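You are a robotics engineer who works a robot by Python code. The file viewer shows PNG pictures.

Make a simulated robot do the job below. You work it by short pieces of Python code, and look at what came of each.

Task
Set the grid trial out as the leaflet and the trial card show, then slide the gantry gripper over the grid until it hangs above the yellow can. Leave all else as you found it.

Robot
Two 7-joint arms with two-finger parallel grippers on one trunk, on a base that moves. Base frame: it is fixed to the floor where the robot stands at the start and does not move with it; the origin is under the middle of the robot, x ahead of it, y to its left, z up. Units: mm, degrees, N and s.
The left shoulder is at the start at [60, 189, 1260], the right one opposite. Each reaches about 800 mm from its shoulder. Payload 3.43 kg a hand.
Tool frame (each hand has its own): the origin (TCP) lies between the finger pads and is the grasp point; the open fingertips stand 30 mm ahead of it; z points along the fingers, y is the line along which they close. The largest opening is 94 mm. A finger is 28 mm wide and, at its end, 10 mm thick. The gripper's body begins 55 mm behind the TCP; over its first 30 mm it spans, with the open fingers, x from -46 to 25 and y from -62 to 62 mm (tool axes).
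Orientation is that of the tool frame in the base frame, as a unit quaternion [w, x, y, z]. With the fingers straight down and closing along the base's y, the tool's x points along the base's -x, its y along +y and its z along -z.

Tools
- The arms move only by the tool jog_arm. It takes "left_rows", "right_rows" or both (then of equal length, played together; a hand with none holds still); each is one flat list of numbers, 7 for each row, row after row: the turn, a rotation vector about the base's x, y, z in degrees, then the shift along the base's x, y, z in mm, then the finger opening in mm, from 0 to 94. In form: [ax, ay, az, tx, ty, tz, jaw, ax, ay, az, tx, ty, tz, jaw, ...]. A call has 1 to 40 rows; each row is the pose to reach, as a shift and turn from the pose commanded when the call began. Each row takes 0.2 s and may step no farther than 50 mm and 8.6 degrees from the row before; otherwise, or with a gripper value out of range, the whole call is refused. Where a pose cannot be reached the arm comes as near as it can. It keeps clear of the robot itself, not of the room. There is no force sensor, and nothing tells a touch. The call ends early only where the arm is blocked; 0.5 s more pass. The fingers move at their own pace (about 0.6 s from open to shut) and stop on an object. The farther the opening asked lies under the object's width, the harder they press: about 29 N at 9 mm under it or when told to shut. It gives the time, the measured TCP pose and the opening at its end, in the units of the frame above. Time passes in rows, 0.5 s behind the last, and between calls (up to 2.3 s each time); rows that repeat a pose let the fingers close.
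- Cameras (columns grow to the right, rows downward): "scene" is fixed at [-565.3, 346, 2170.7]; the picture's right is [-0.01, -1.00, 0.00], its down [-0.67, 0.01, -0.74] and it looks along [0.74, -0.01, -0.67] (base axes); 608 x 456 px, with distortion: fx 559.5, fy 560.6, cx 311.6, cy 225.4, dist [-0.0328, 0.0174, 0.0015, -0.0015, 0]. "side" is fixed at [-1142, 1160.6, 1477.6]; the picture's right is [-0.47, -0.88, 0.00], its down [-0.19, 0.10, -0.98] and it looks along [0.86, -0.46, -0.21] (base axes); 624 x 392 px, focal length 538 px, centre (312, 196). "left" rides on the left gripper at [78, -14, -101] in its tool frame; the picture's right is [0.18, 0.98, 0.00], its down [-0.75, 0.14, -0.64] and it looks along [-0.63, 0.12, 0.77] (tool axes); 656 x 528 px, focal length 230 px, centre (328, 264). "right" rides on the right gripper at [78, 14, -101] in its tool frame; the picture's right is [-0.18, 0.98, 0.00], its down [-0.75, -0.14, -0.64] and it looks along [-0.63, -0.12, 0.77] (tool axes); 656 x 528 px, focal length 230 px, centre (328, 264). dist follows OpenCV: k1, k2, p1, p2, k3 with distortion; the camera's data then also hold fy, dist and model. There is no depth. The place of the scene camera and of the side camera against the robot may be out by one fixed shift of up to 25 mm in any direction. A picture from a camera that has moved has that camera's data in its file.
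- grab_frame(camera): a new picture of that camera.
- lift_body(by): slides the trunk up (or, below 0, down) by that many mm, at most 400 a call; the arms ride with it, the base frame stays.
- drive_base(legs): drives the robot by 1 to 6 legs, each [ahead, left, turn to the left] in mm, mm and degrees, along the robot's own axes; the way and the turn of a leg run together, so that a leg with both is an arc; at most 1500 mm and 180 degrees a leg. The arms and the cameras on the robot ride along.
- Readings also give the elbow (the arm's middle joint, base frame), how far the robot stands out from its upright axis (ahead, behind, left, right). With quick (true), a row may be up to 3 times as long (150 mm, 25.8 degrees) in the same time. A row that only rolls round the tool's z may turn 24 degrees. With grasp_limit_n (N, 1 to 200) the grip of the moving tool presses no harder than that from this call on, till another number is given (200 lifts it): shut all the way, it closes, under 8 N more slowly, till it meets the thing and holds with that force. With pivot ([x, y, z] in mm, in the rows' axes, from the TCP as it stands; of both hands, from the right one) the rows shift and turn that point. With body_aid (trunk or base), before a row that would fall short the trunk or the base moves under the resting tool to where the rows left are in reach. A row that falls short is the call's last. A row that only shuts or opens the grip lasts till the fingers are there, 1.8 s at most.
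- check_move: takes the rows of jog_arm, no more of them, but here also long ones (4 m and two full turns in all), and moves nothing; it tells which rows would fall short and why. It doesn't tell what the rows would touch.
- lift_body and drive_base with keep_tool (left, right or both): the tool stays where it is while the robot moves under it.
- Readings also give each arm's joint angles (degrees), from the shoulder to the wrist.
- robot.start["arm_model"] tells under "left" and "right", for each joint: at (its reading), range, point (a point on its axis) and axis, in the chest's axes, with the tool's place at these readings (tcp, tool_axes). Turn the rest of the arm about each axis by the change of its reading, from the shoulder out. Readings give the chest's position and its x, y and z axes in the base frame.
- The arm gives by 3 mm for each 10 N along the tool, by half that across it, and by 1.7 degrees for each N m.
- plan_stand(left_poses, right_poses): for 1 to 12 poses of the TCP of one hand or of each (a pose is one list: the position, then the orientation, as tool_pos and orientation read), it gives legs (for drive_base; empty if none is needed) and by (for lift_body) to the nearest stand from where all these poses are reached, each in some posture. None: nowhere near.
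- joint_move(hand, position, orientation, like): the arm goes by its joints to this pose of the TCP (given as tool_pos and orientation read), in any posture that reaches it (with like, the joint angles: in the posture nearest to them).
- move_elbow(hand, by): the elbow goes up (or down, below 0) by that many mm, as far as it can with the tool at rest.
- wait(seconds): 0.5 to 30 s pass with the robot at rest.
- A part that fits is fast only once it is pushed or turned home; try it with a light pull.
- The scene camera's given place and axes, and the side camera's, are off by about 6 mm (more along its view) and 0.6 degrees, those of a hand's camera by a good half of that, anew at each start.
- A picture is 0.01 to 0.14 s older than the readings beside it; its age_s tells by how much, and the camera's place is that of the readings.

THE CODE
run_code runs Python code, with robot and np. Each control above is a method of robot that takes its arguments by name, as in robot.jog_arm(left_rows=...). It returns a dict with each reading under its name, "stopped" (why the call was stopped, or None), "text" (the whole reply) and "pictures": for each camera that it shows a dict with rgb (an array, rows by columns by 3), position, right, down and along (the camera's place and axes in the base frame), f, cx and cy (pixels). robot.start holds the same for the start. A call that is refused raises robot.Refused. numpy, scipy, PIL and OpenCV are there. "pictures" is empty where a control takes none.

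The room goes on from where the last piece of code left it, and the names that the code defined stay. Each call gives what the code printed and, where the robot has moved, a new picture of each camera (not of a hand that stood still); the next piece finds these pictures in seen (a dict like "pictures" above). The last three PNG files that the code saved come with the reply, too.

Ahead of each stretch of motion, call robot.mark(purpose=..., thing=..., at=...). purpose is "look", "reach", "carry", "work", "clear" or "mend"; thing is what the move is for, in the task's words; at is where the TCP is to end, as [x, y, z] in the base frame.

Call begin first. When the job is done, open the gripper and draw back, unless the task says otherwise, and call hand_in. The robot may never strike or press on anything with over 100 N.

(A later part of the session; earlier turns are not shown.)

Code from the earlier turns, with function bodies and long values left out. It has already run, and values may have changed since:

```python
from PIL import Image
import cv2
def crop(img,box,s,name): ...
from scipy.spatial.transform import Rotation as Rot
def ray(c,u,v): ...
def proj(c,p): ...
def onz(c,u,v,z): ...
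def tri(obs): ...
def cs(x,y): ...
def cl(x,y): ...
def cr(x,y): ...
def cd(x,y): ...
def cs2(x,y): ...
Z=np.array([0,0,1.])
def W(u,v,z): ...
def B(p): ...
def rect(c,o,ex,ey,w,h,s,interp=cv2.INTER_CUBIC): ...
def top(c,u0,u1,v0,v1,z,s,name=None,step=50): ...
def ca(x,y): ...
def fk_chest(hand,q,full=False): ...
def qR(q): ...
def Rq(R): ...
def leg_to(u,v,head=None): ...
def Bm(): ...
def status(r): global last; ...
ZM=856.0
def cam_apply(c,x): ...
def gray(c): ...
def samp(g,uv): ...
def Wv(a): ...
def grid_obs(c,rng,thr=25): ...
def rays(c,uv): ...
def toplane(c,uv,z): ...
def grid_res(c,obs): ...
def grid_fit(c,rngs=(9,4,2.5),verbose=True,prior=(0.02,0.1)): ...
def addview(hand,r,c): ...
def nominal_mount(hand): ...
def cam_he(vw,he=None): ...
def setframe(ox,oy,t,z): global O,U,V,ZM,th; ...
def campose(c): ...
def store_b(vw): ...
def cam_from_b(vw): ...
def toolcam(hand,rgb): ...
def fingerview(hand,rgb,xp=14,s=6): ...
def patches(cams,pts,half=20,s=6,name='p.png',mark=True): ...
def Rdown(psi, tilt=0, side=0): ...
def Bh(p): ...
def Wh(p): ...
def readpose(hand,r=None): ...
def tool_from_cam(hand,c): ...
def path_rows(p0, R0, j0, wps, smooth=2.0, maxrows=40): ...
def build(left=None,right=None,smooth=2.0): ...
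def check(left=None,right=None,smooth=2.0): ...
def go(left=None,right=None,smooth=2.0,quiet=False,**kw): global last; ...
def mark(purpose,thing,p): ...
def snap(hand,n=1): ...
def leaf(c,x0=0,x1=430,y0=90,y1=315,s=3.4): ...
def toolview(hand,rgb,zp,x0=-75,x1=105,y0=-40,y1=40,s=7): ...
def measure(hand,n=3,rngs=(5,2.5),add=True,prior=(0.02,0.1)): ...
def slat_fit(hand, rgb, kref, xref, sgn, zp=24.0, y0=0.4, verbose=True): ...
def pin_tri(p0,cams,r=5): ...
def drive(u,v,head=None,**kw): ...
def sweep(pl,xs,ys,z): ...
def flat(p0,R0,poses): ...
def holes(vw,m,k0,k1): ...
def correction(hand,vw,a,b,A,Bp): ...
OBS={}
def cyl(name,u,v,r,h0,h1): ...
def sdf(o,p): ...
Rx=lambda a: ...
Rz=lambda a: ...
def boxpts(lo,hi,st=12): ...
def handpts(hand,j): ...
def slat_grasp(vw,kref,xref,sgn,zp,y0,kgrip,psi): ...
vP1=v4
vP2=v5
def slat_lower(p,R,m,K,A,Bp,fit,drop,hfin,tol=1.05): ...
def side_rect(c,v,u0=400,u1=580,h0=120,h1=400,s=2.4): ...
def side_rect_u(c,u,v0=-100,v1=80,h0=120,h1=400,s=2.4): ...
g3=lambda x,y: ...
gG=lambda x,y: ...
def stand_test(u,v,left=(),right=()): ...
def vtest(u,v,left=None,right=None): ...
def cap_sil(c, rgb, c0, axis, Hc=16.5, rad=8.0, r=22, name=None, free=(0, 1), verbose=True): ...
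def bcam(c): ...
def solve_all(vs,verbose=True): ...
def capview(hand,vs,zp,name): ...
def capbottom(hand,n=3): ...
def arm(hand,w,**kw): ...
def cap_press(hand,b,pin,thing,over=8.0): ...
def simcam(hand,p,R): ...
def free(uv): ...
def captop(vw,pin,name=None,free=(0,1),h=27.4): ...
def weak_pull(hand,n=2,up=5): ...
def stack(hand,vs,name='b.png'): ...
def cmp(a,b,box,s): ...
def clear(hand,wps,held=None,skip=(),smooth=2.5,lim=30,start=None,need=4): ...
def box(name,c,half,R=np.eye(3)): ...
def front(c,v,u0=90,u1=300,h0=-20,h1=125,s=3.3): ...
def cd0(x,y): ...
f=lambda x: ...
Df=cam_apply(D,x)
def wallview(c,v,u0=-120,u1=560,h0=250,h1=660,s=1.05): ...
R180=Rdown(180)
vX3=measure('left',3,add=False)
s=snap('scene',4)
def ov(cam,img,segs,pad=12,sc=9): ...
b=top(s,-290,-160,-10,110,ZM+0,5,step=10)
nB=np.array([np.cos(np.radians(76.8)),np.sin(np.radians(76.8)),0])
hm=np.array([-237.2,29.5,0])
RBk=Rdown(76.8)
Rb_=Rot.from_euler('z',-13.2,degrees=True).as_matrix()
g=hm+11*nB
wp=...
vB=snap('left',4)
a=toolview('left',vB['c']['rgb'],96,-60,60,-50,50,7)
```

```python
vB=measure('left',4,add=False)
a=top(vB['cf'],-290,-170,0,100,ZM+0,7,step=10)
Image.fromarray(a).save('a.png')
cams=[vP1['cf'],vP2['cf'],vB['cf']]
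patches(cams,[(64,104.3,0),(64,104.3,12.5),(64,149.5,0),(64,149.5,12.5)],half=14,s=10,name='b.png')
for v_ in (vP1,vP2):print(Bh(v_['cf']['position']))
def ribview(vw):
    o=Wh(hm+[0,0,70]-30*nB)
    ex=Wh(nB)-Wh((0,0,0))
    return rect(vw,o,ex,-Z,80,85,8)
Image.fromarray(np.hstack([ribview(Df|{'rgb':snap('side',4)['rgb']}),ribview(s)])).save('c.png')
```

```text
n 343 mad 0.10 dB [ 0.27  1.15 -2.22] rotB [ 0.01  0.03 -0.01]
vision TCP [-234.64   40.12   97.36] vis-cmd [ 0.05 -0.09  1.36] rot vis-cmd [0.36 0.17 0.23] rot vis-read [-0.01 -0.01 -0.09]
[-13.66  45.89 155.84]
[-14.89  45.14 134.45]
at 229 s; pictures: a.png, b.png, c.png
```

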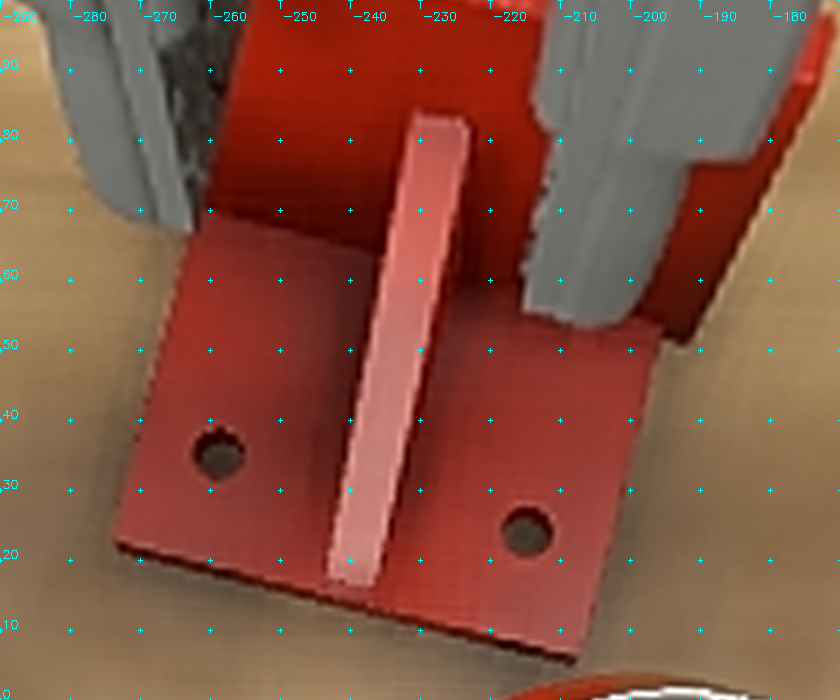

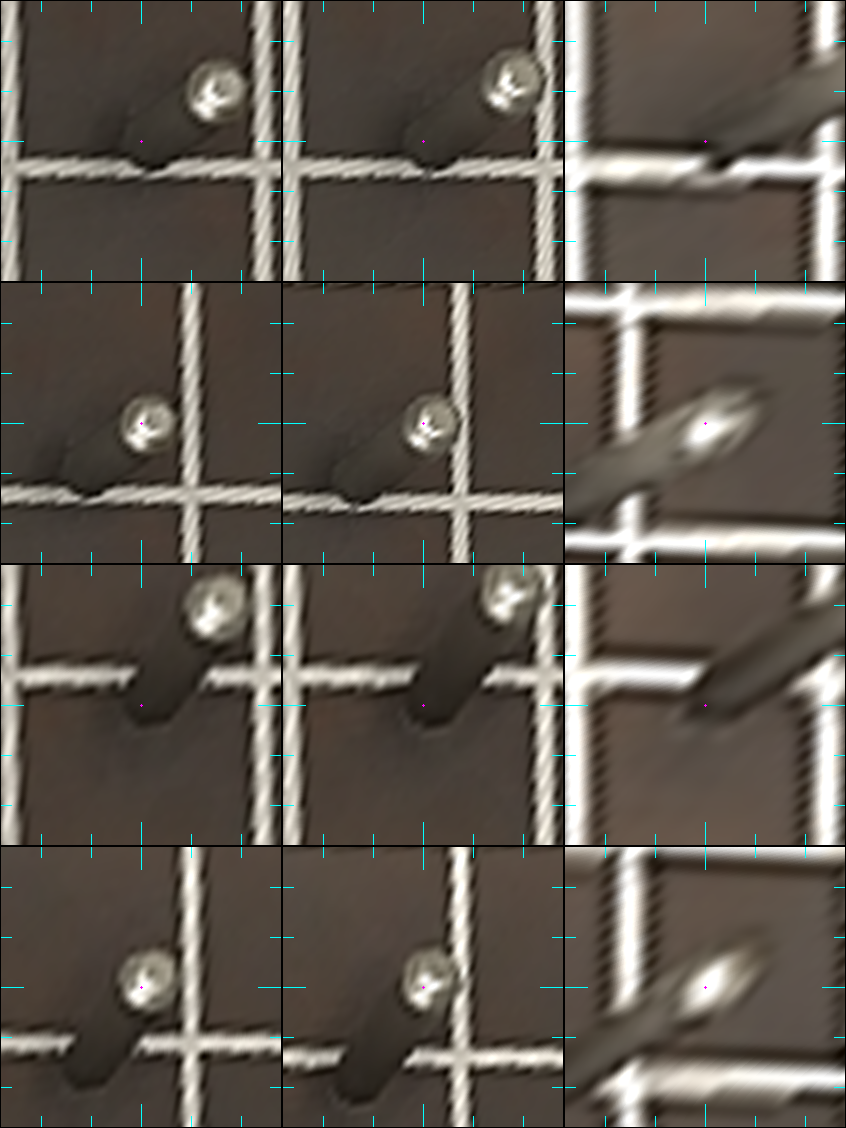

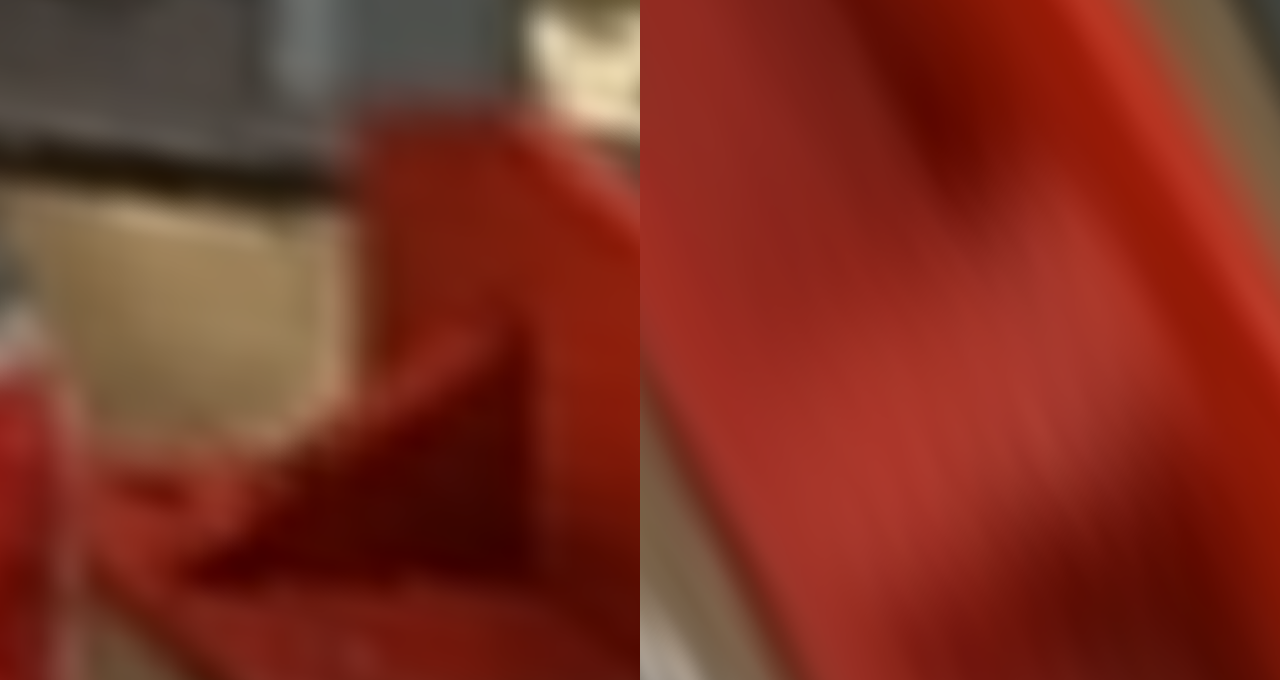

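```python
psiB=75.93
nB=np.array([np.cos(np.radians(psiB)),np.sin(np.radians(psiB)),0]);hm=np.array([-236.7,30.05,0])
RBk=Rdown(psiB-0.2)
g=hm+12*nB+[0.65,-0.1,0]
box('bwall',hm+37*nB+[0,0,26],(40,4,32),Rot.from_euler('z',psiB-90,degrees=True).as_matrix())
wp=[(g+[0,0,70],RBk,26,22),(g+[0,0,40],RBk,22,22),(g+[0,0,28.2],RBk,20,10)]
clear('left',wp)
mark('reach','red bracket',g+[0,0,28.2])
arm('left',wp,smooth=1.5)
va=snap('left',3)
arm('left',[(None,None,0)],smooth=0.5)
vB2=measure('left',4,add=False)
a=np.vstack([toolview('left',v_['c']['rgb'],30,-40,45,-42,42,7) for v_ in (va,vB2)])
Image.fromarray(a).save('a.png')
```

```text
rows 7 clearances {('hand', 'bwall'): (6.8, 4), ('hand', 'orange'): (24.2, 7), ('hand', 'blue'): (29.3, 7)}
stopped None t 230.3 robot [ 147.89 -225.07] 48.4 chest z 1266.8
left [-232.78   40.6   886.4 ] psi 76.15 z [  -0.1    0.5 -100. ] w 20.7 [43.2, 32.9, 58.5, 88.4, -63.4, -0.2, 6.2]
right [ 434.52   78.06 1297.4 ] psi 71.81 z [ 10.   30.7 -94.6] w 20.5 [23.6, -17.0, -1.6, 135.0, 2.7, 44.8, -7.0]
left rows 6 read-cmd [ 0.35 -0.99  1.8 ]
stopped None t 231.0 robot [ 147.89 -225.07] 48.4 chest z 1266.8
left [-231.24   40.22  885.9 ] psi 76.15 z [  -0.1    0.5 -100. ] w 7.8 [43.3, 32.9, 58.2, 88.7, -63.4, -0.3, 6.2]
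right [ 434.66   77.91 1297.4 ] psi 71.81 z [ 10.   30.7 -94.6] w 20.5 [23.6, -17.0, -1.6, 135.0, 2.7, 44.8, -7.0]
left rows 2 read-cmd [ 1.89 -1.37  1.3 ]
n 175 mad 0.15 dB [ 0.09  0.86 -0.6 ] rotB [ 0.02 -0.    0.1 ]
vision TCP [-233.1    40.78   29.74] vis-cmd [ 0.03 -0.81  1.54] rot vis-cmd [0.46 0.05 0.46] rot vis-read [ 0.14 -0.03  0.04]
at 231 s; pictures: scene, left, side, a.png
```

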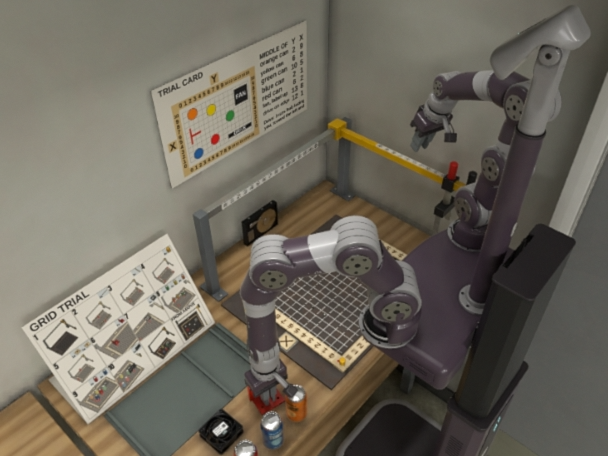

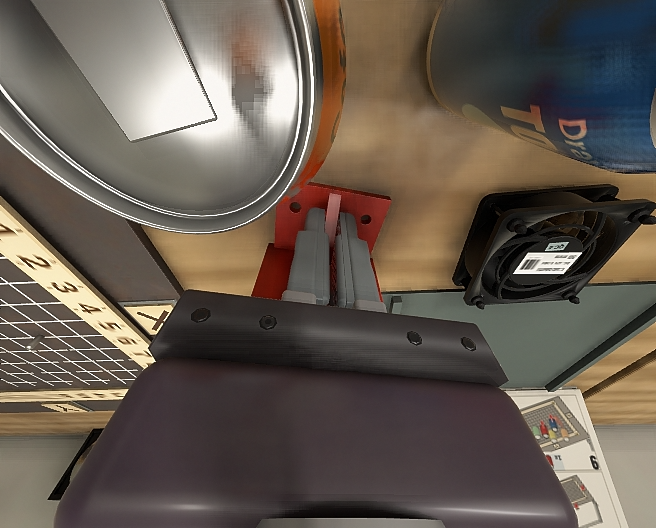

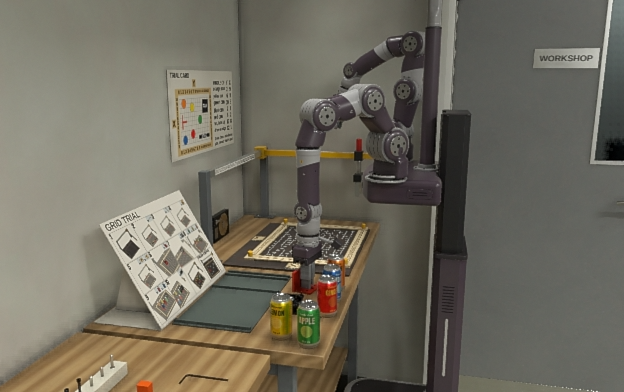

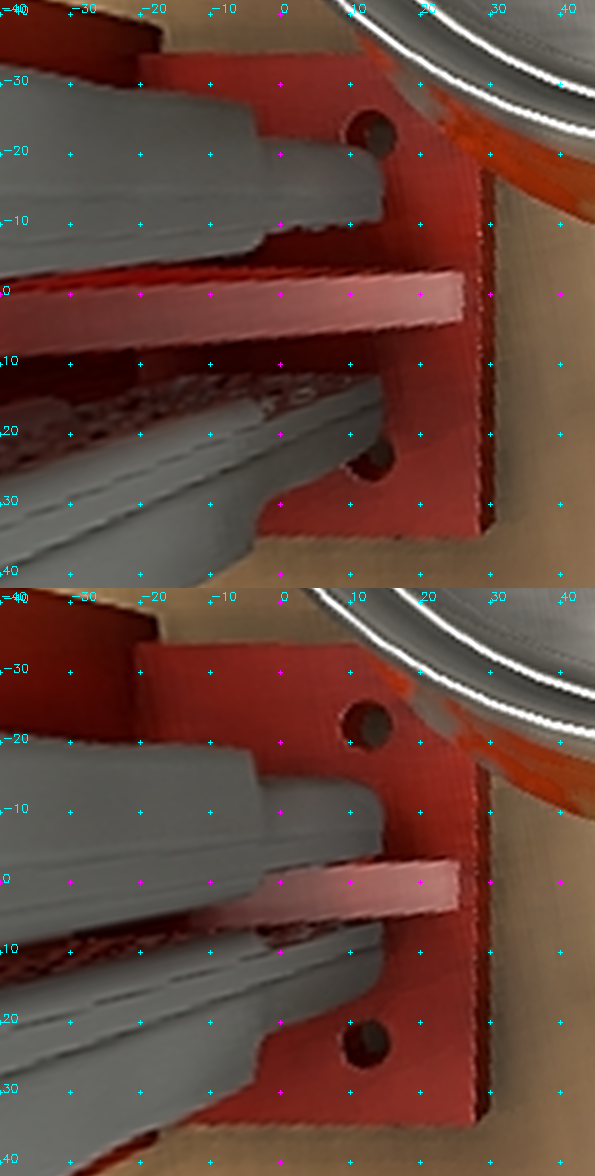

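```python
OBS.pop('bwall',None)
heldB=np.vstack([boxpts((-21,-34.5,30),(28,34.5,35.5),8),boxpts((-29,-40,-29),(-21,40,35.5),8)])
cyl('pinN',64.8,104.3,3,0,13.5);cyl('pinF',64.8,149.9,3,0,13.5)
wp=[(g+[0,2,62],None,0,18),((-190,68,85),Rdown(88),0,40),((20,122,78),Rdown(174),0,44),((52.5,127.4,68),R180,0,30),((52.5,127.4,55),R180,0,15)]
clear('left',wp,held=heldB)
r=check(wp)
mark('carry','red bracket',(52.5,127.4,35))
arm('left',wp)
vB3=measure('left',4,add=False)
a=toolview('left',vB3['c']['rgb'],30,-40,45,-42,42,8)
Image.fromarray(a).save('a.png')
Image.fromarray(vB3['c']['rgb']).crop((230,130,440,310)).resize((1050,900),Image.LANCZOS).save('b.png')
```

```text
rows 19 clearances {('hand', 'orange'): (24.6, 1), ('held', 'orange'): (21.8, 1), ('held', 'pinN'): (6.1, 19), ('held', 'pinF'): (6.0, 19), ('hand', 'pinN'): (15.4, 19), ('hand', 'pinF'): (15.0, 19)}
19 every row is in reach
stopped None t 235.3 robot [ 147.89 -225.07] 48.4 chest z 1264.6
left [ 52.89 127.46 913.2 ] psi -179.98 z [  -0.1   -0.3 -100. ] w 7.8 [-18.0, 28.6, 56.9, 87.3, 0.1, 7.2, 107.7]
right [ 435.39   79.5  1297.1 ] psi 71.80 z [  9.9  30.6 -94.7] w 20.5 [23.6, -16.7, -2.2, 135.1, 2.7, 45.0, -7.0]
left rows 19 read-cmd [0.39 0.06 1.8 ]
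n 341 mad 0.03 dB [ 0.    0.65 -0.39] rotB [-0.09  0.04 -0.13]
vision TCP [ 52.27 127.53  56.15] vis-cmd [-0.23  0.13  1.15] rot vis-cmd [-0.15  0.08 -0.07] rot vis-read [-0.    0.01 -0.08]
at 235 s; pictures: scene, left, side, a.png, b.png
```

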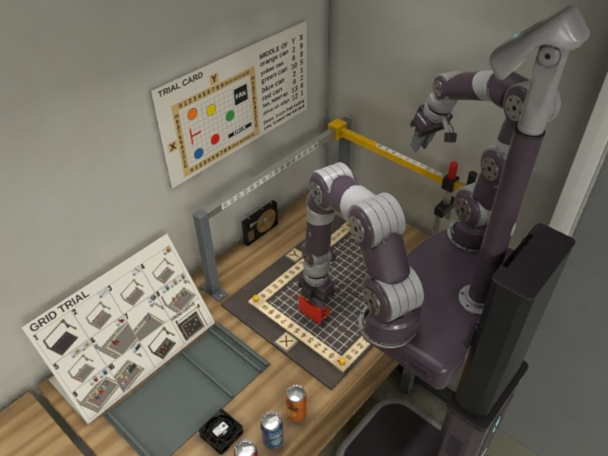

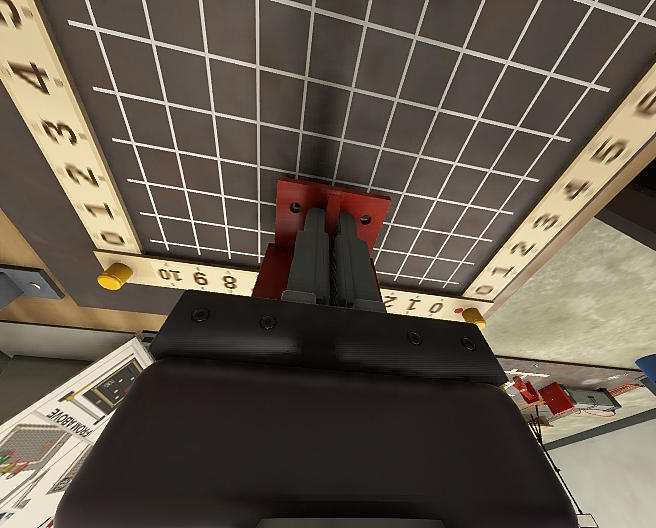

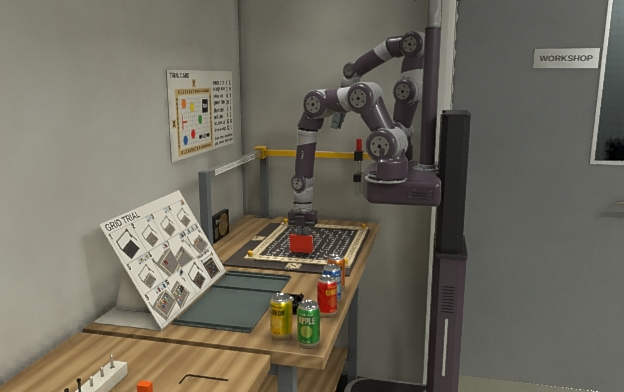

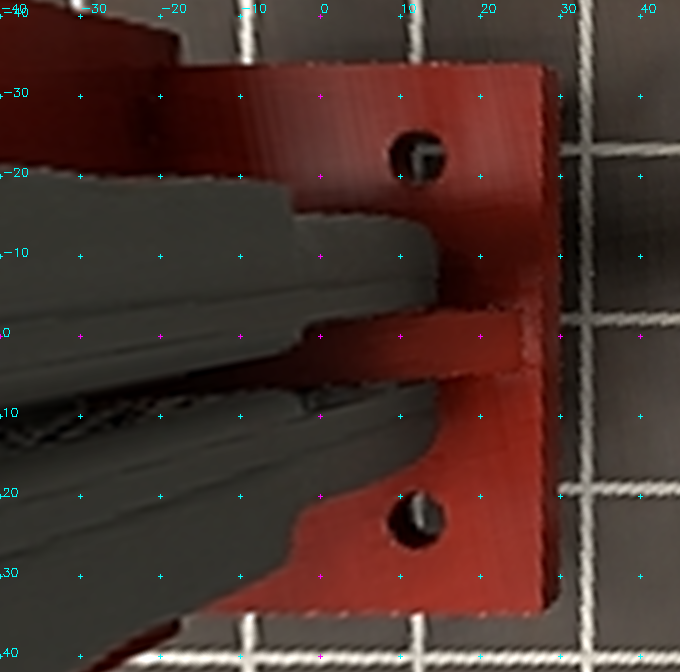

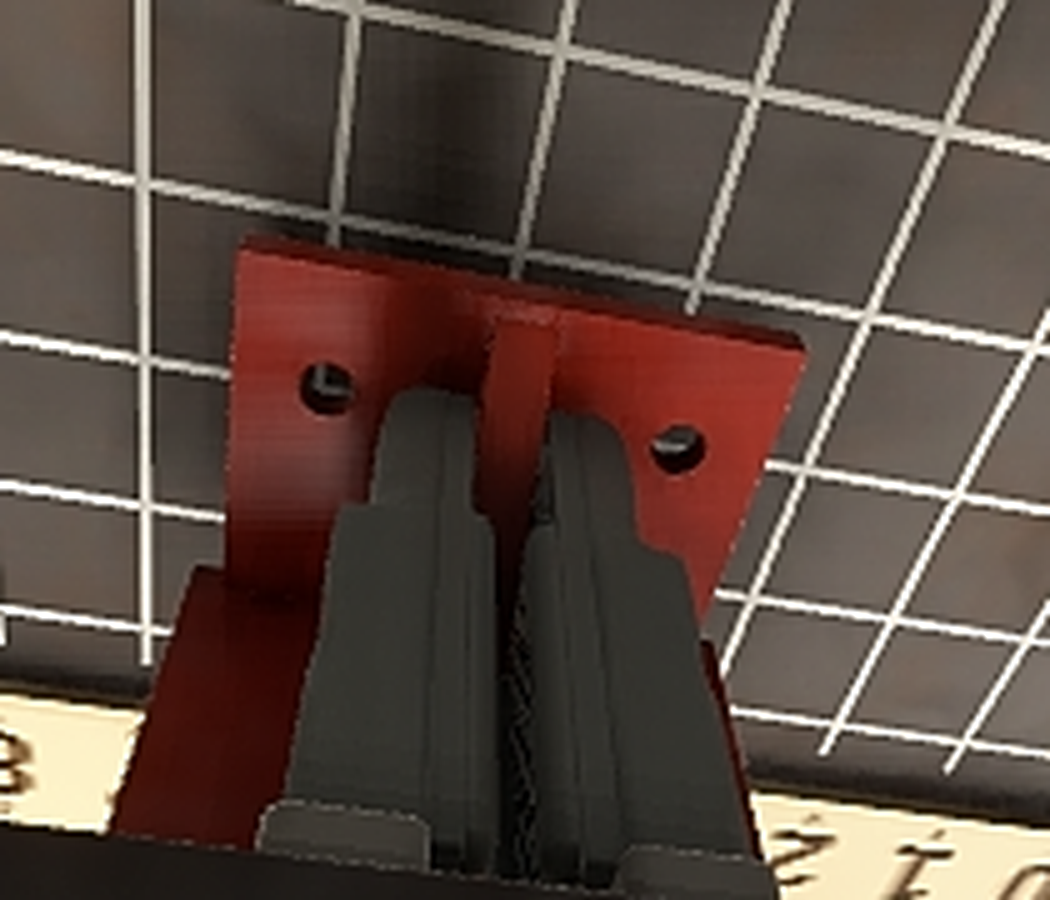

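```python
mark('carry','red bracket',(53.3,127.4,41))
arm('left',[((53.4,127.4,50),None,0,5),((53.3,127.4,41),None,0,5)],smooth=1.0)
vB4=measure('left',4,add=False)
a=toolview('left',vB4['c']['rgb'],31,-40,45,-42,42,8)
Image.fromarray(a).save('a.png')
```

```text
stopped None t 236.3 robot [ 147.89 -225.07] 48.4 chest z 1264.6
left [ 54.71 128.27 899.4 ] psi -179.62 z [  -0.5   -0.4 -100. ] w 7.8 [-18.3, 31.9, 56.7, 85.4, -1.9, 6.2, 110.4]
right [ 435.46   79.56 1297.  ] psi 71.80 z [  9.9  30.6 -94.7] w 20.5 [23.6, -16.7, -2.2, 135.1, 2.7, 45.0, -7.0]
left rows 4 read-cmd [1.41 0.87 2.  ]
n 332 mad 0.03 dB [-0.57 -0.52 -1.01] rotB [-0.03  0.23  0.13]
vision TCP [ 53.54 127.51  42.16] vis-cmd [0.24 0.11 1.16] rot vis-cmd [-0.2   0.52  0.37] rot vis-read [ 0.03  0.24 -0.01]
at 236 s; pictures: scene, left, side, a.png
```

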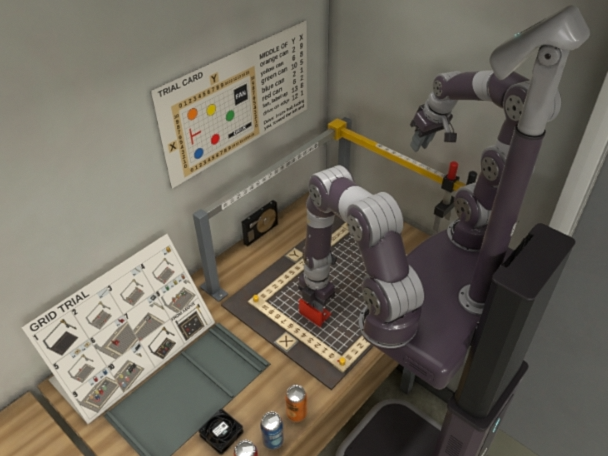

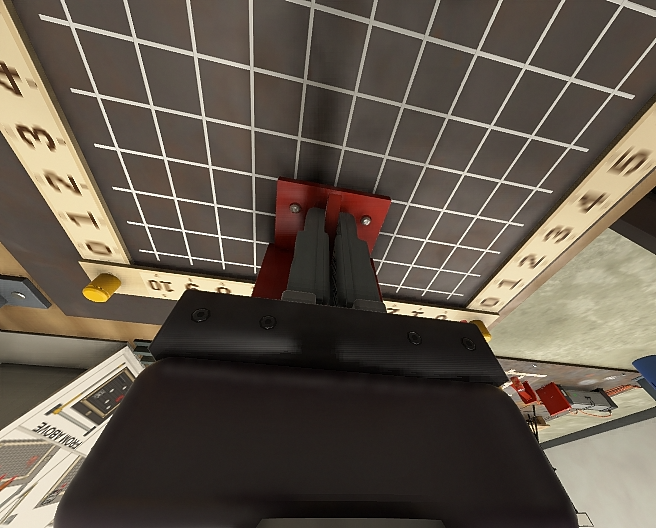

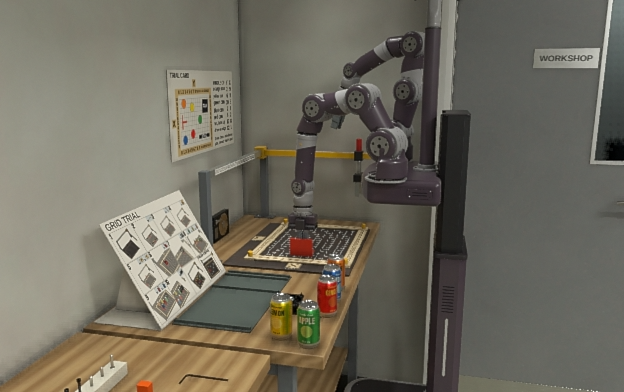

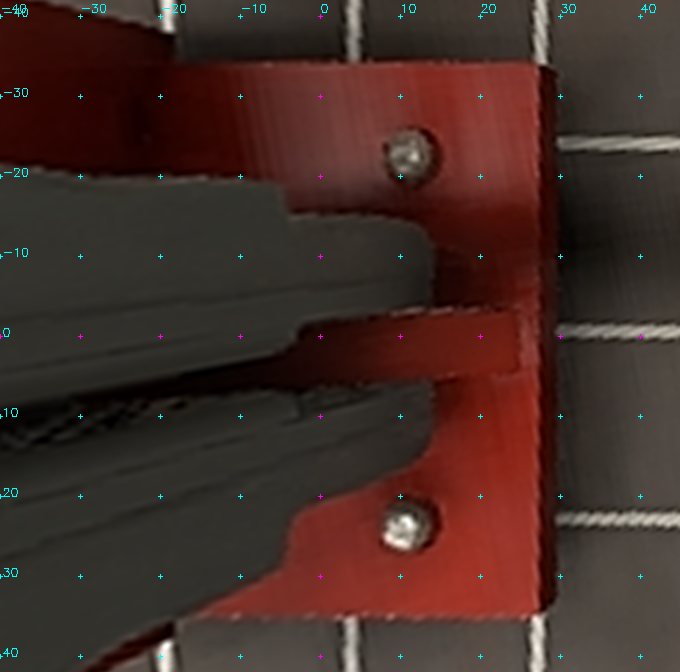

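```python
mark('work','red bracket',(53.3,127.4,35.5))
arm('left',[((53.3,127.4,33),None,0,4)],smooth=0.5)
vB5=measure('left',4,add=False)
arm('left',[((53.3,127.4,26.5),None,0,3.5)],smooth=0.5)
vB6=measure('left',4,add=False)
a=np.hstack([toolview('left',v_['c']['rgb'],31,-40,45,-42,42,7) for v_ in (vB5,vB6)])
Image.fromarray(a).save('a.png')
```

```text
stopped None t 237.2 robot [ 147.89 -225.07] 48.4 chest z 1266.1
left [ 55.89 127.84 893.6 ] psi -179.62 z [  -0.6   -0.  -100. ] w 7.8 [-18.3, 32.8, 57.0, 84.5, -3.1, 5.9, 111.5]
right [ 434.95   76.83 1296.5 ] psi 71.79 z [  9.9  30.8 -94.6] w 20.5 [23.6, -16.7, -2.1, 135.1, 2.7, 44.9, -7.0]
left rows 3 read-cmd [2.59 0.44 4.2 ]
n 333 mad 0.03 dB [-0.25  0.69 -0.28] rotB [-0.03  0.1  -0.07]
vision TCP [ 53.42 127.51  37.68] vis-cmd [0.12 0.11 4.68] rot vis-cmd [-0.12  0.46  0.25] rot vis-read [-0.1   0.09 -0.13]
stopped None t 238.1 robot [ 147.82 -225.14] 48.4 chest z 1266.0
left [ 55.89 127.84 893.5 ] psi -179.73 z [  -0.9    0.1 -100. ] w 7.7 [-18.3, 32.9, 57.1, 84.1, -4.3, 6.2, 112.7]
right [ 436.48   76.46 1297.  ] psi 71.88 z [  9.7  30.9 -94.6] w 20.5 [23.6, -16.7, -2.1, 135.2, 2.7, 44.9, -7.0]
left rows 3 read-cmd [ 2.59  0.44 10.6 ]
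n 333 mad 0.03 dB [-0.25  0.53 -1.05] rotB [-0.09 -0.05 -0.03]
vision TCP [ 53.45 127.47  37.62] vis-cmd [ 0.15  0.07 11.12] rot vis-cmd [-0.03  0.56  0.21] rot vis-read [-0.09  0.05 -0.06]
at 238 s; pictures: scene, left, side, a.png
```

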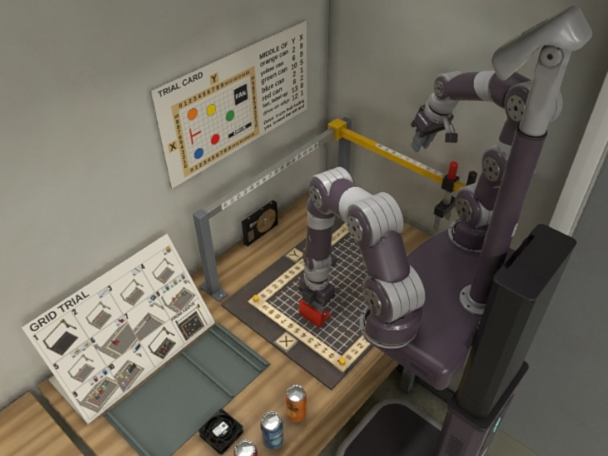

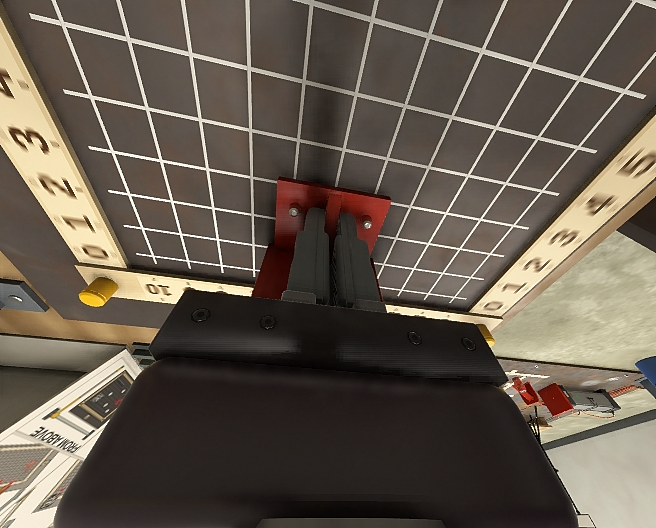

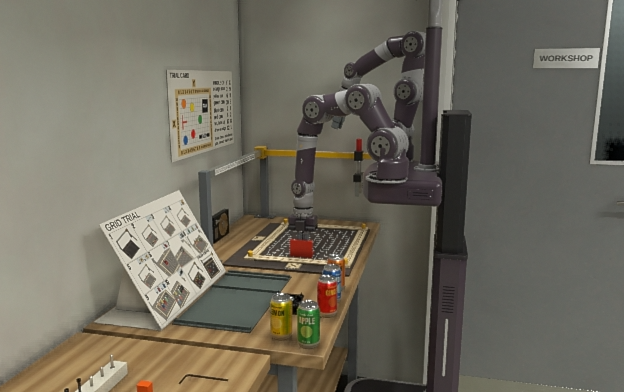

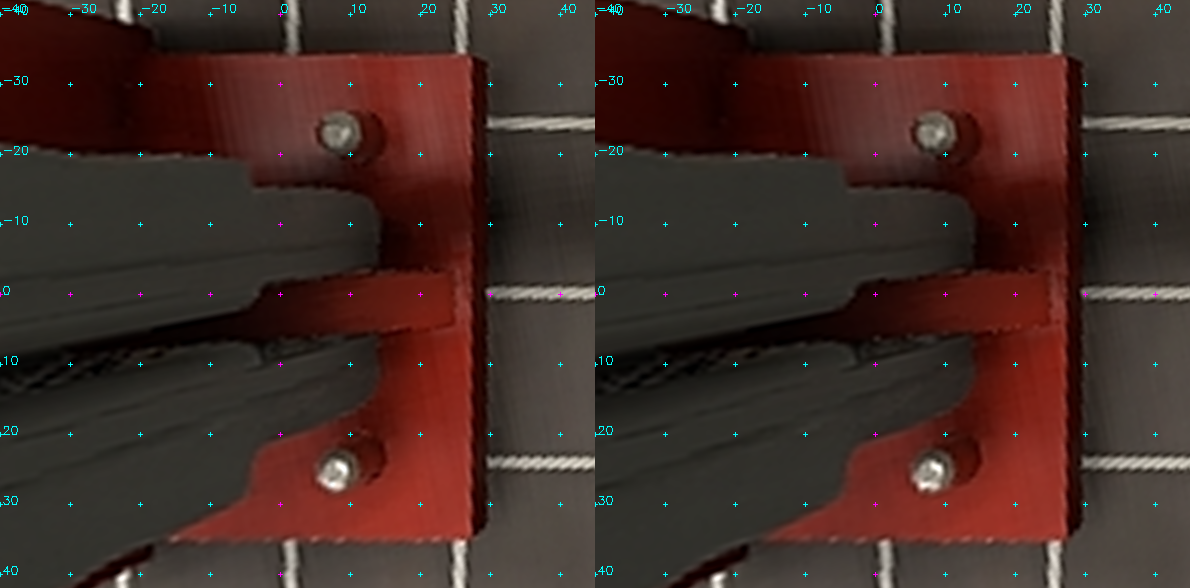

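```python
mark('work','red bracket',(53.3,127.4,36))
arm('left',[((53.3,127.4,22),None,0,2.5)],smooth=0.5)
vB7=measure('left',4,add=False)
a=np.hstack([toolview('left',v_['c']['rgb'],31,-40,45,-42,42,7) for v_ in (vB6,vB7)])
Image.fromarray(a).save('a.png')
```

```text
stopped None t 239.0 robot [ 147.89 -225.07] 48.4 chest z 1266.2
left [ 56.03 127.84 893.2 ] psi -179.88 z [  -1.5    0.1 -100. ] w 7.7 [-18.4, 33.0, 57.4, 83.4, -6.0, 6.6, 114.4]
right [ 437.22   73.37 1296.8 ] psi 71.77 z [  9.8  31.1 -94.5] w 20.5 [23.6, -16.7, -2.1, 135.2, 2.7, 44.9, -7.0]
left rows 3 read-cmd [ 2.73  0.44 14.8 ]
n 333 mad 0.03 dB [-0.31 -0.22  0.53] rotB [-0.07 -0.01  0.09]
vision TCP [ 53.54 127.45  37.36] vis-cmd [ 0.24  0.05 15.36] rot vis-cmd [-0.    0.82  0.2 ] rot vis-read [-0.04 -0.05  0.08]
at 239 s; pictures: scene, side, a.png
```

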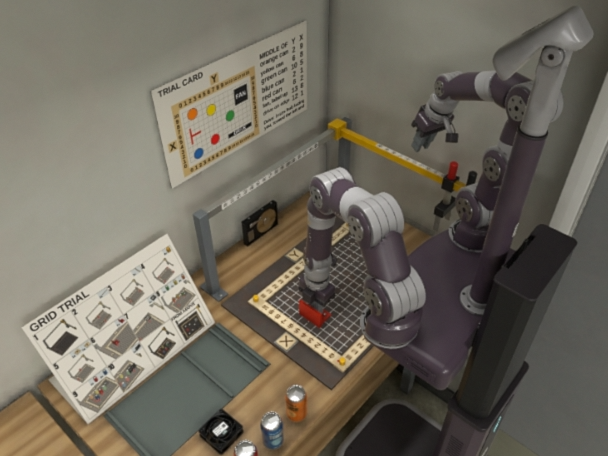

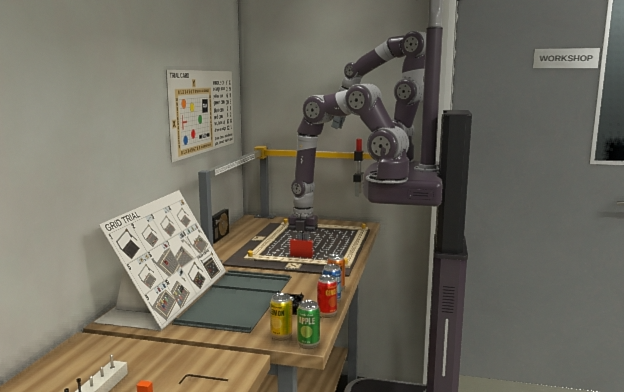

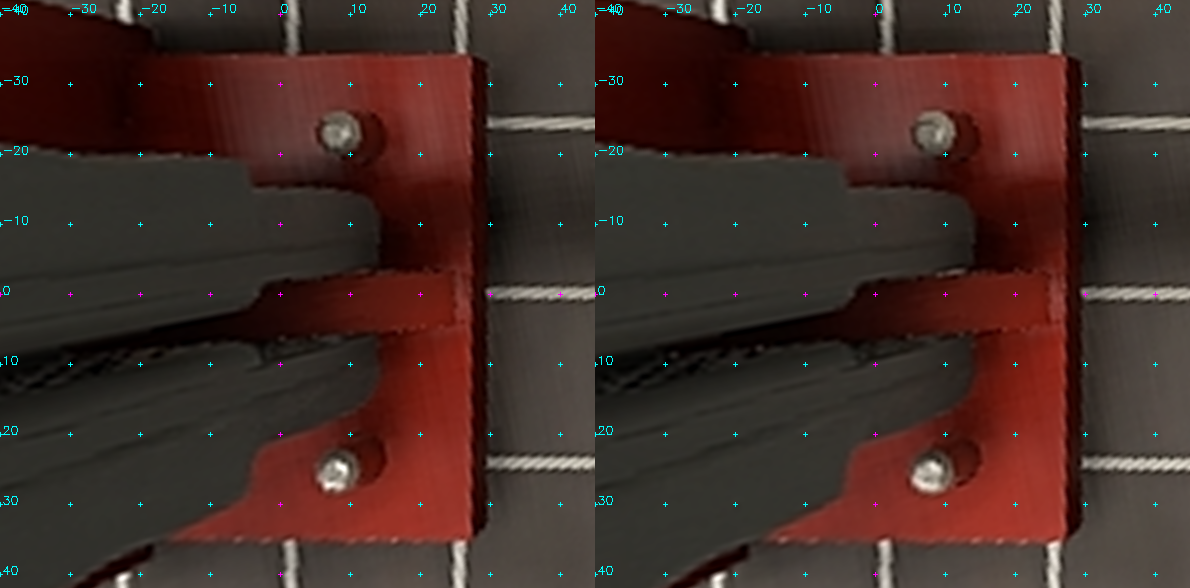

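```python
mark('work','red bracket',(53.3,127.4,41))
arm('left',[((53.3,127.4,36.5),None,0,8)],smooth=0.5,quiet=True)
arm('left',[(None,None,0)],smooth=0.5,quiet=True,grasp_limit_n=2)
vB8=measure('left',4,add=False)
arm('left',[((53.3,127.4,42),None,0,2.5)],smooth=0.5)
vB9=measure('left',4,add=False)
a=np.hstack([toolview('left',v_['c']['rgb'],31,-40,45,-42,42,7) for v_ in (vB8,vB9)])
Image.fromarray(a).save('a.png')
```

```text
n 333 mad 0.03 dB [ 0.63 -0.3  -0.93] rotB [-0.05 -0.   -0.  ]
vision TCP [ 52.43 127.53  38.64] vis-cmd [-0.87  0.13  2.14] rot vis-cmd [-0.08  0.19  0.02] rot vis-read [ 0.   -0.03  0.  ]
stopped None t 242.1 robot [ 147.82 -225.14] 48.4 chest z 1266.0
left [ 52.86 126.89 901.4 ] psi -179.88 z [  -0.4   -0.1 -100. ] w 7.8 [-17.9, 31.6, 56.7, 85.9, -1.0, 5.9, 108.9]
right [ 436.41   77.59 1295.9 ] psi 72.01 z [  9.7  30.7 -94.7] w 20.5 [23.6, -16.7, -2.2, 135.1, 2.7, 45.0, -7.0]
left rows 3 read-cmd [-0.44 -0.51  3.  ]
n 335 mad 0.03 dB [-0.08 -0.31 -1.31] rotB [-0.01 -0.05 -0.  ]
vision TCP [ 51.86 127.4   42.61] vis-cmd [-1.44 -0.    0.61] rot vis-cmd [-0.09  0.22  0.03] rot vis-read [-0.01  0.01 -0.09]
at 242 s; pictures: scene, right, left, side, a.png
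```

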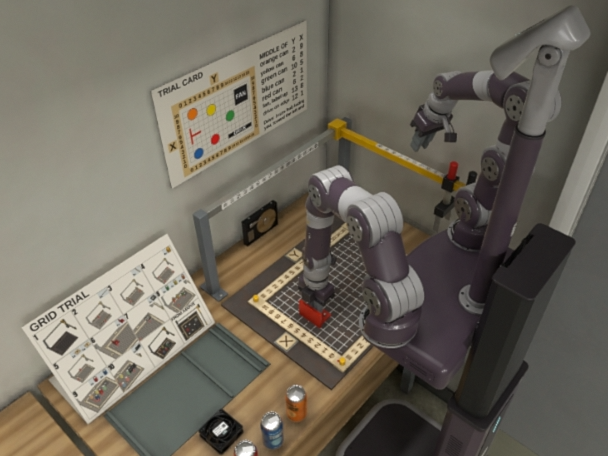

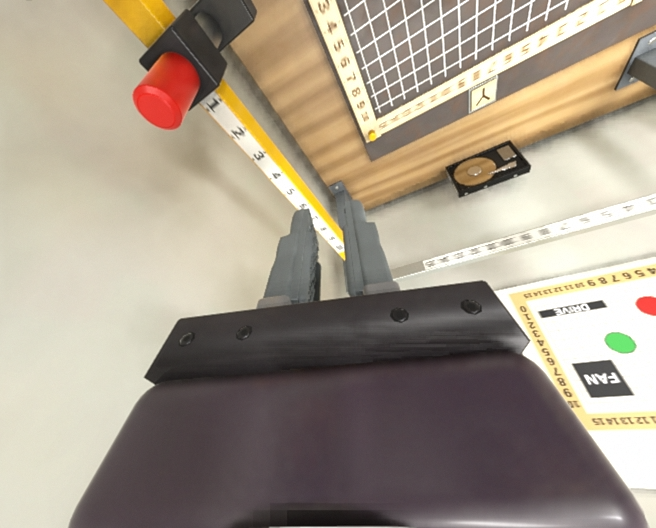

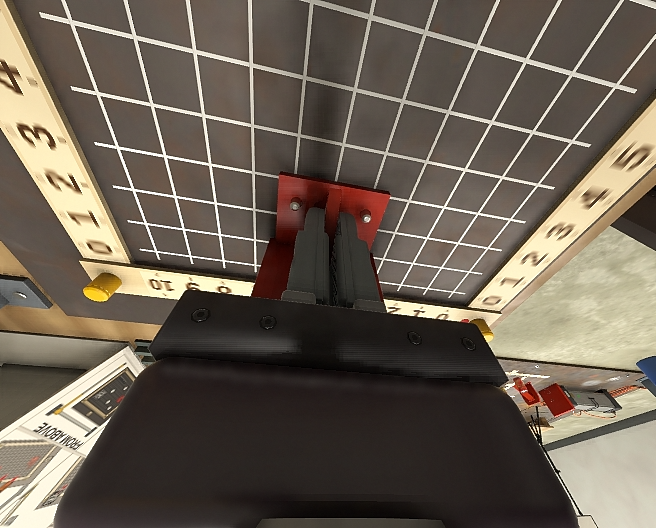

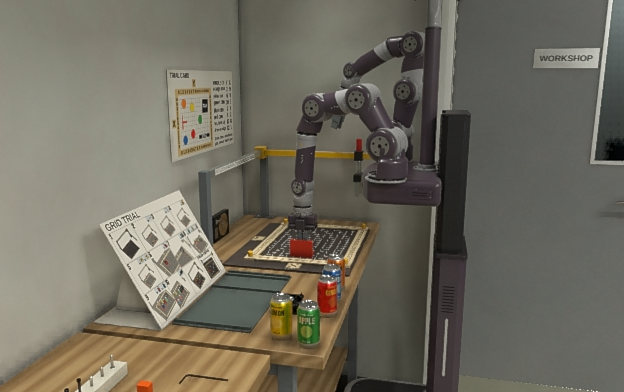

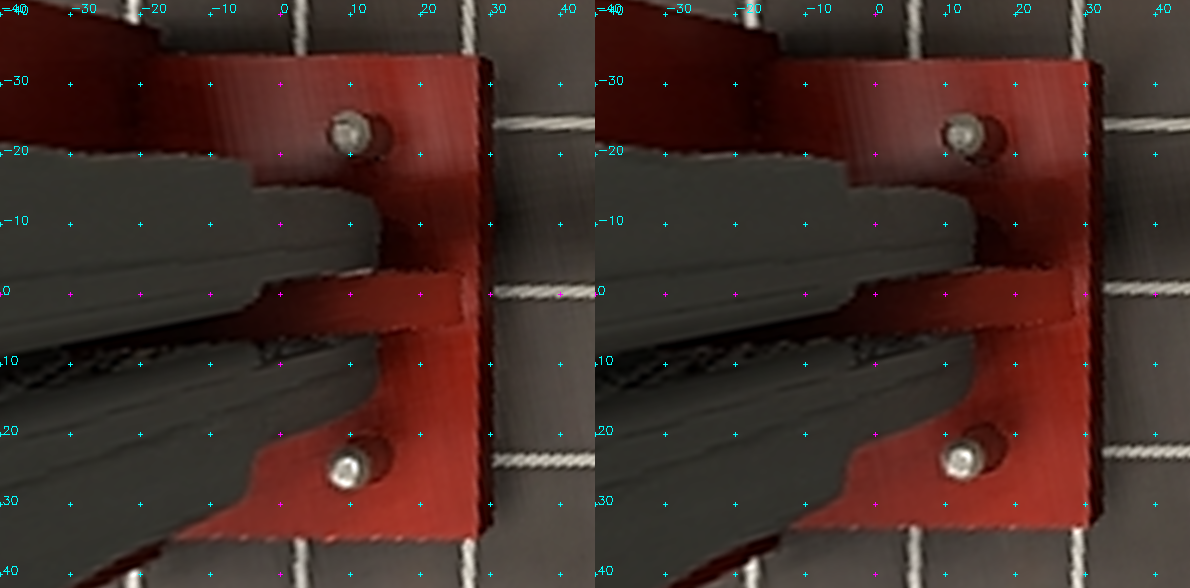

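```python
s=snap('scene',4)
ims=[np.hstack([top(c_,-430,-310,5,125,ZM+h_,4,step=20) for c_ in (vB['cf'],vB2['cf'],s)]) for h_ in (19,-6)]
Image.fromarray(np.vstack(ims)).save('a.png')
ims=[top(c_,-350,-170,-90,0,ZM+95,6,step=10) for c_ in (vB['cf'],s)]
Image.fromarray(np.vstack(ims)).save('b.png')
```

```text
at 242 s; pictures: a.png, b.png
```

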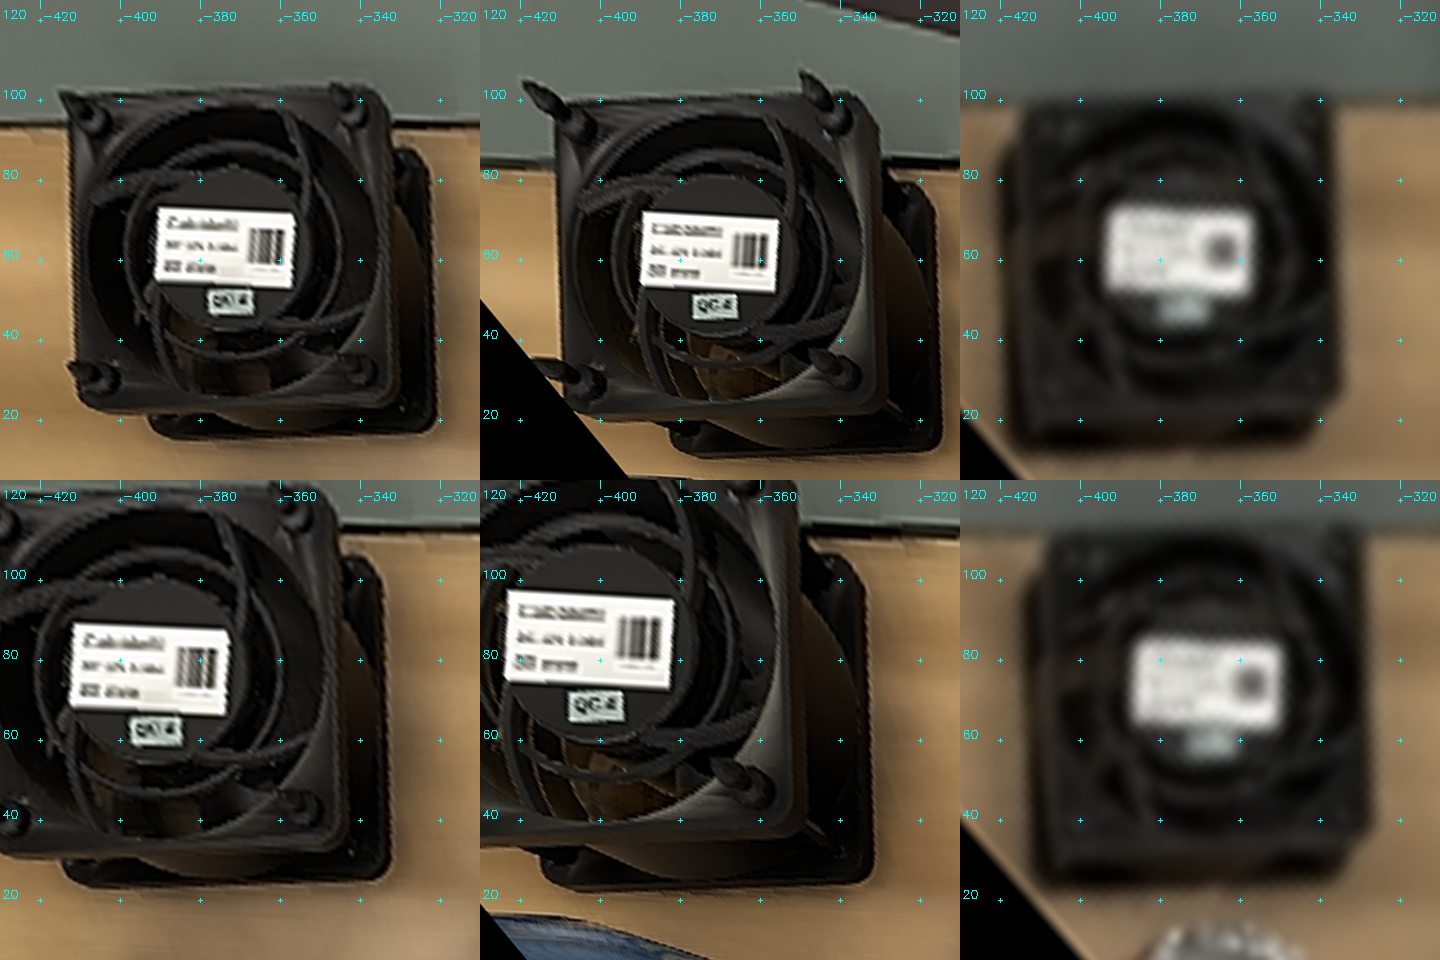

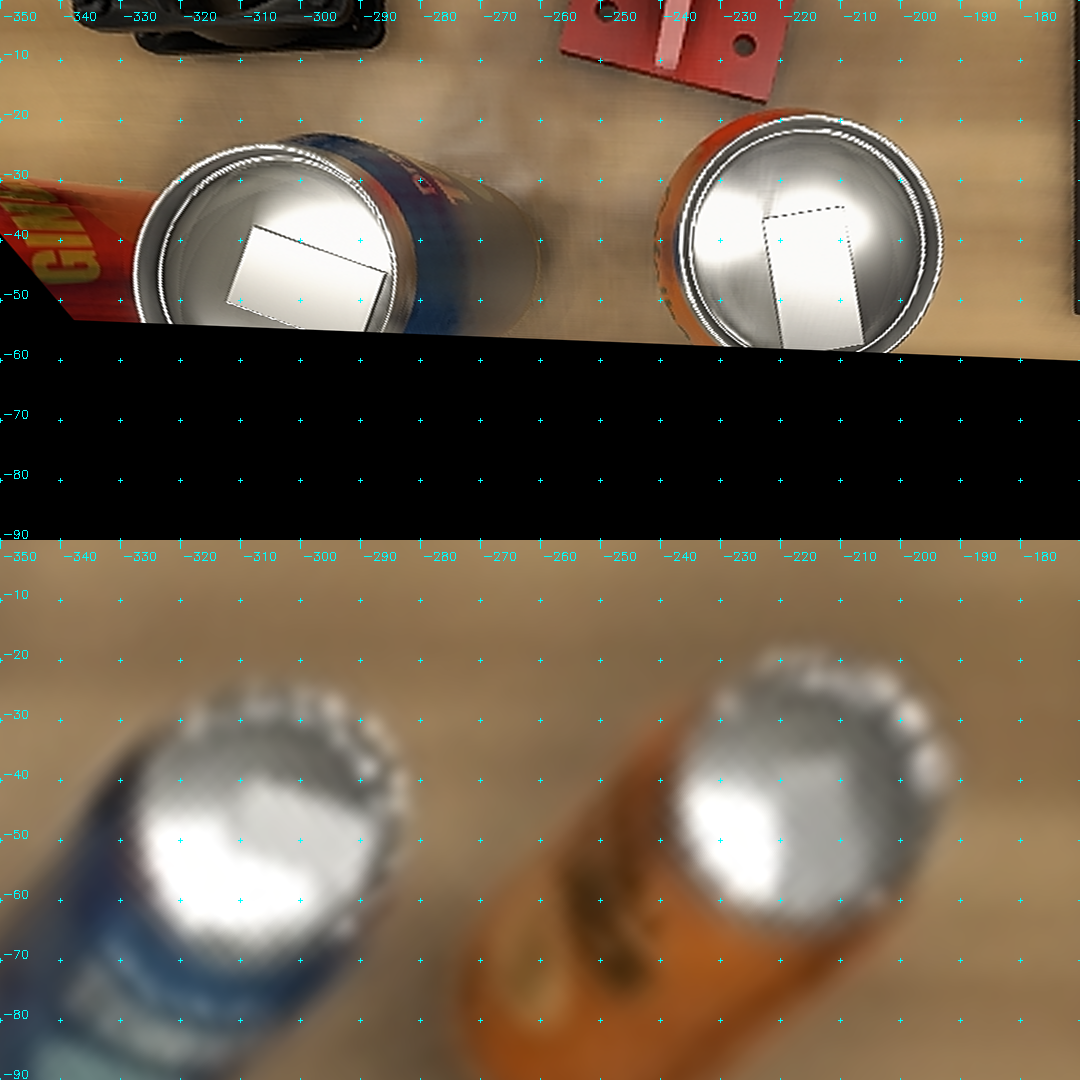

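```python
OBS.pop('pinN',None);OBS.pop('pinF',None)
box('bwall',(27.5,127,32),(4,40,32));box('bplate',(56,127,3),(25,35,3));box('brib',(50,127,18),(20,4,18))
RF=Rdown(91.3)
gF=np.array([-372.0,63.3,0])
box('fan',(-372.7,63.3,9),(40,40,15),Rot.from_euler('z',1.6,degrees=True).as_matrix())
wp=[((52.5,127.4,60),None,22,18),((52.5,127.4,105),None,24,30),((-20,122,122),Rdown(166),45,44),((-330,72,112),Rdown(98),94,44),(gF+[0,0,72],RF,94,28)]
clear('left',wp,skip=('brib',))
r=check(wp+[(gF+[0,0,29],RF,94,28)])
mark('clear','red bracket',(52.5,127.4,105))
arm('left',[(None,None,18)],smooth=0.5,quiet=True,grasp_limit_n=200)
mark('reach','fan',gF+[0,0,72])
arm('left',wp)
vF=snap('left',4)
print(tool_from_cam('left',vF['cf'])[0])
a=toolview('left',vF['c']['rgb'],54,-60,60,-60,60,7)
Image.fromarray(a).save('a.png')
```

```text
rows 18 clearances {('hand', 'bwall'): (5.6, 3), ('hand', 'bplate'): (9.5, 1), ('hand', 'fan'): (19.0, 18)}
19 every row is in reach
stopped None t 247.5 robot [ 147.89 -225.07] 48.4 chest z 1267.7
left [-371.3    63.78  930.1 ] psi 91.50 z [   0.3    0.3 -100. ] w 93.3 [55.5, 40.3, 43.2, 73.6, 0.7, 22.8, -54.7]
right [ 434.51   76.57 1297.9 ] psi 72.04 z [ 10.   30.7 -94.6] w 20.5 [23.6, -16.5, -2.5, 135.4, 2.7, 44.8, -7.0]
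left rows 17 read-cmd [0.7  0.48 1.7 ]
[-372.21   64.02   72.14]
at 248 s; pictures: scene, left, side, a.png
```

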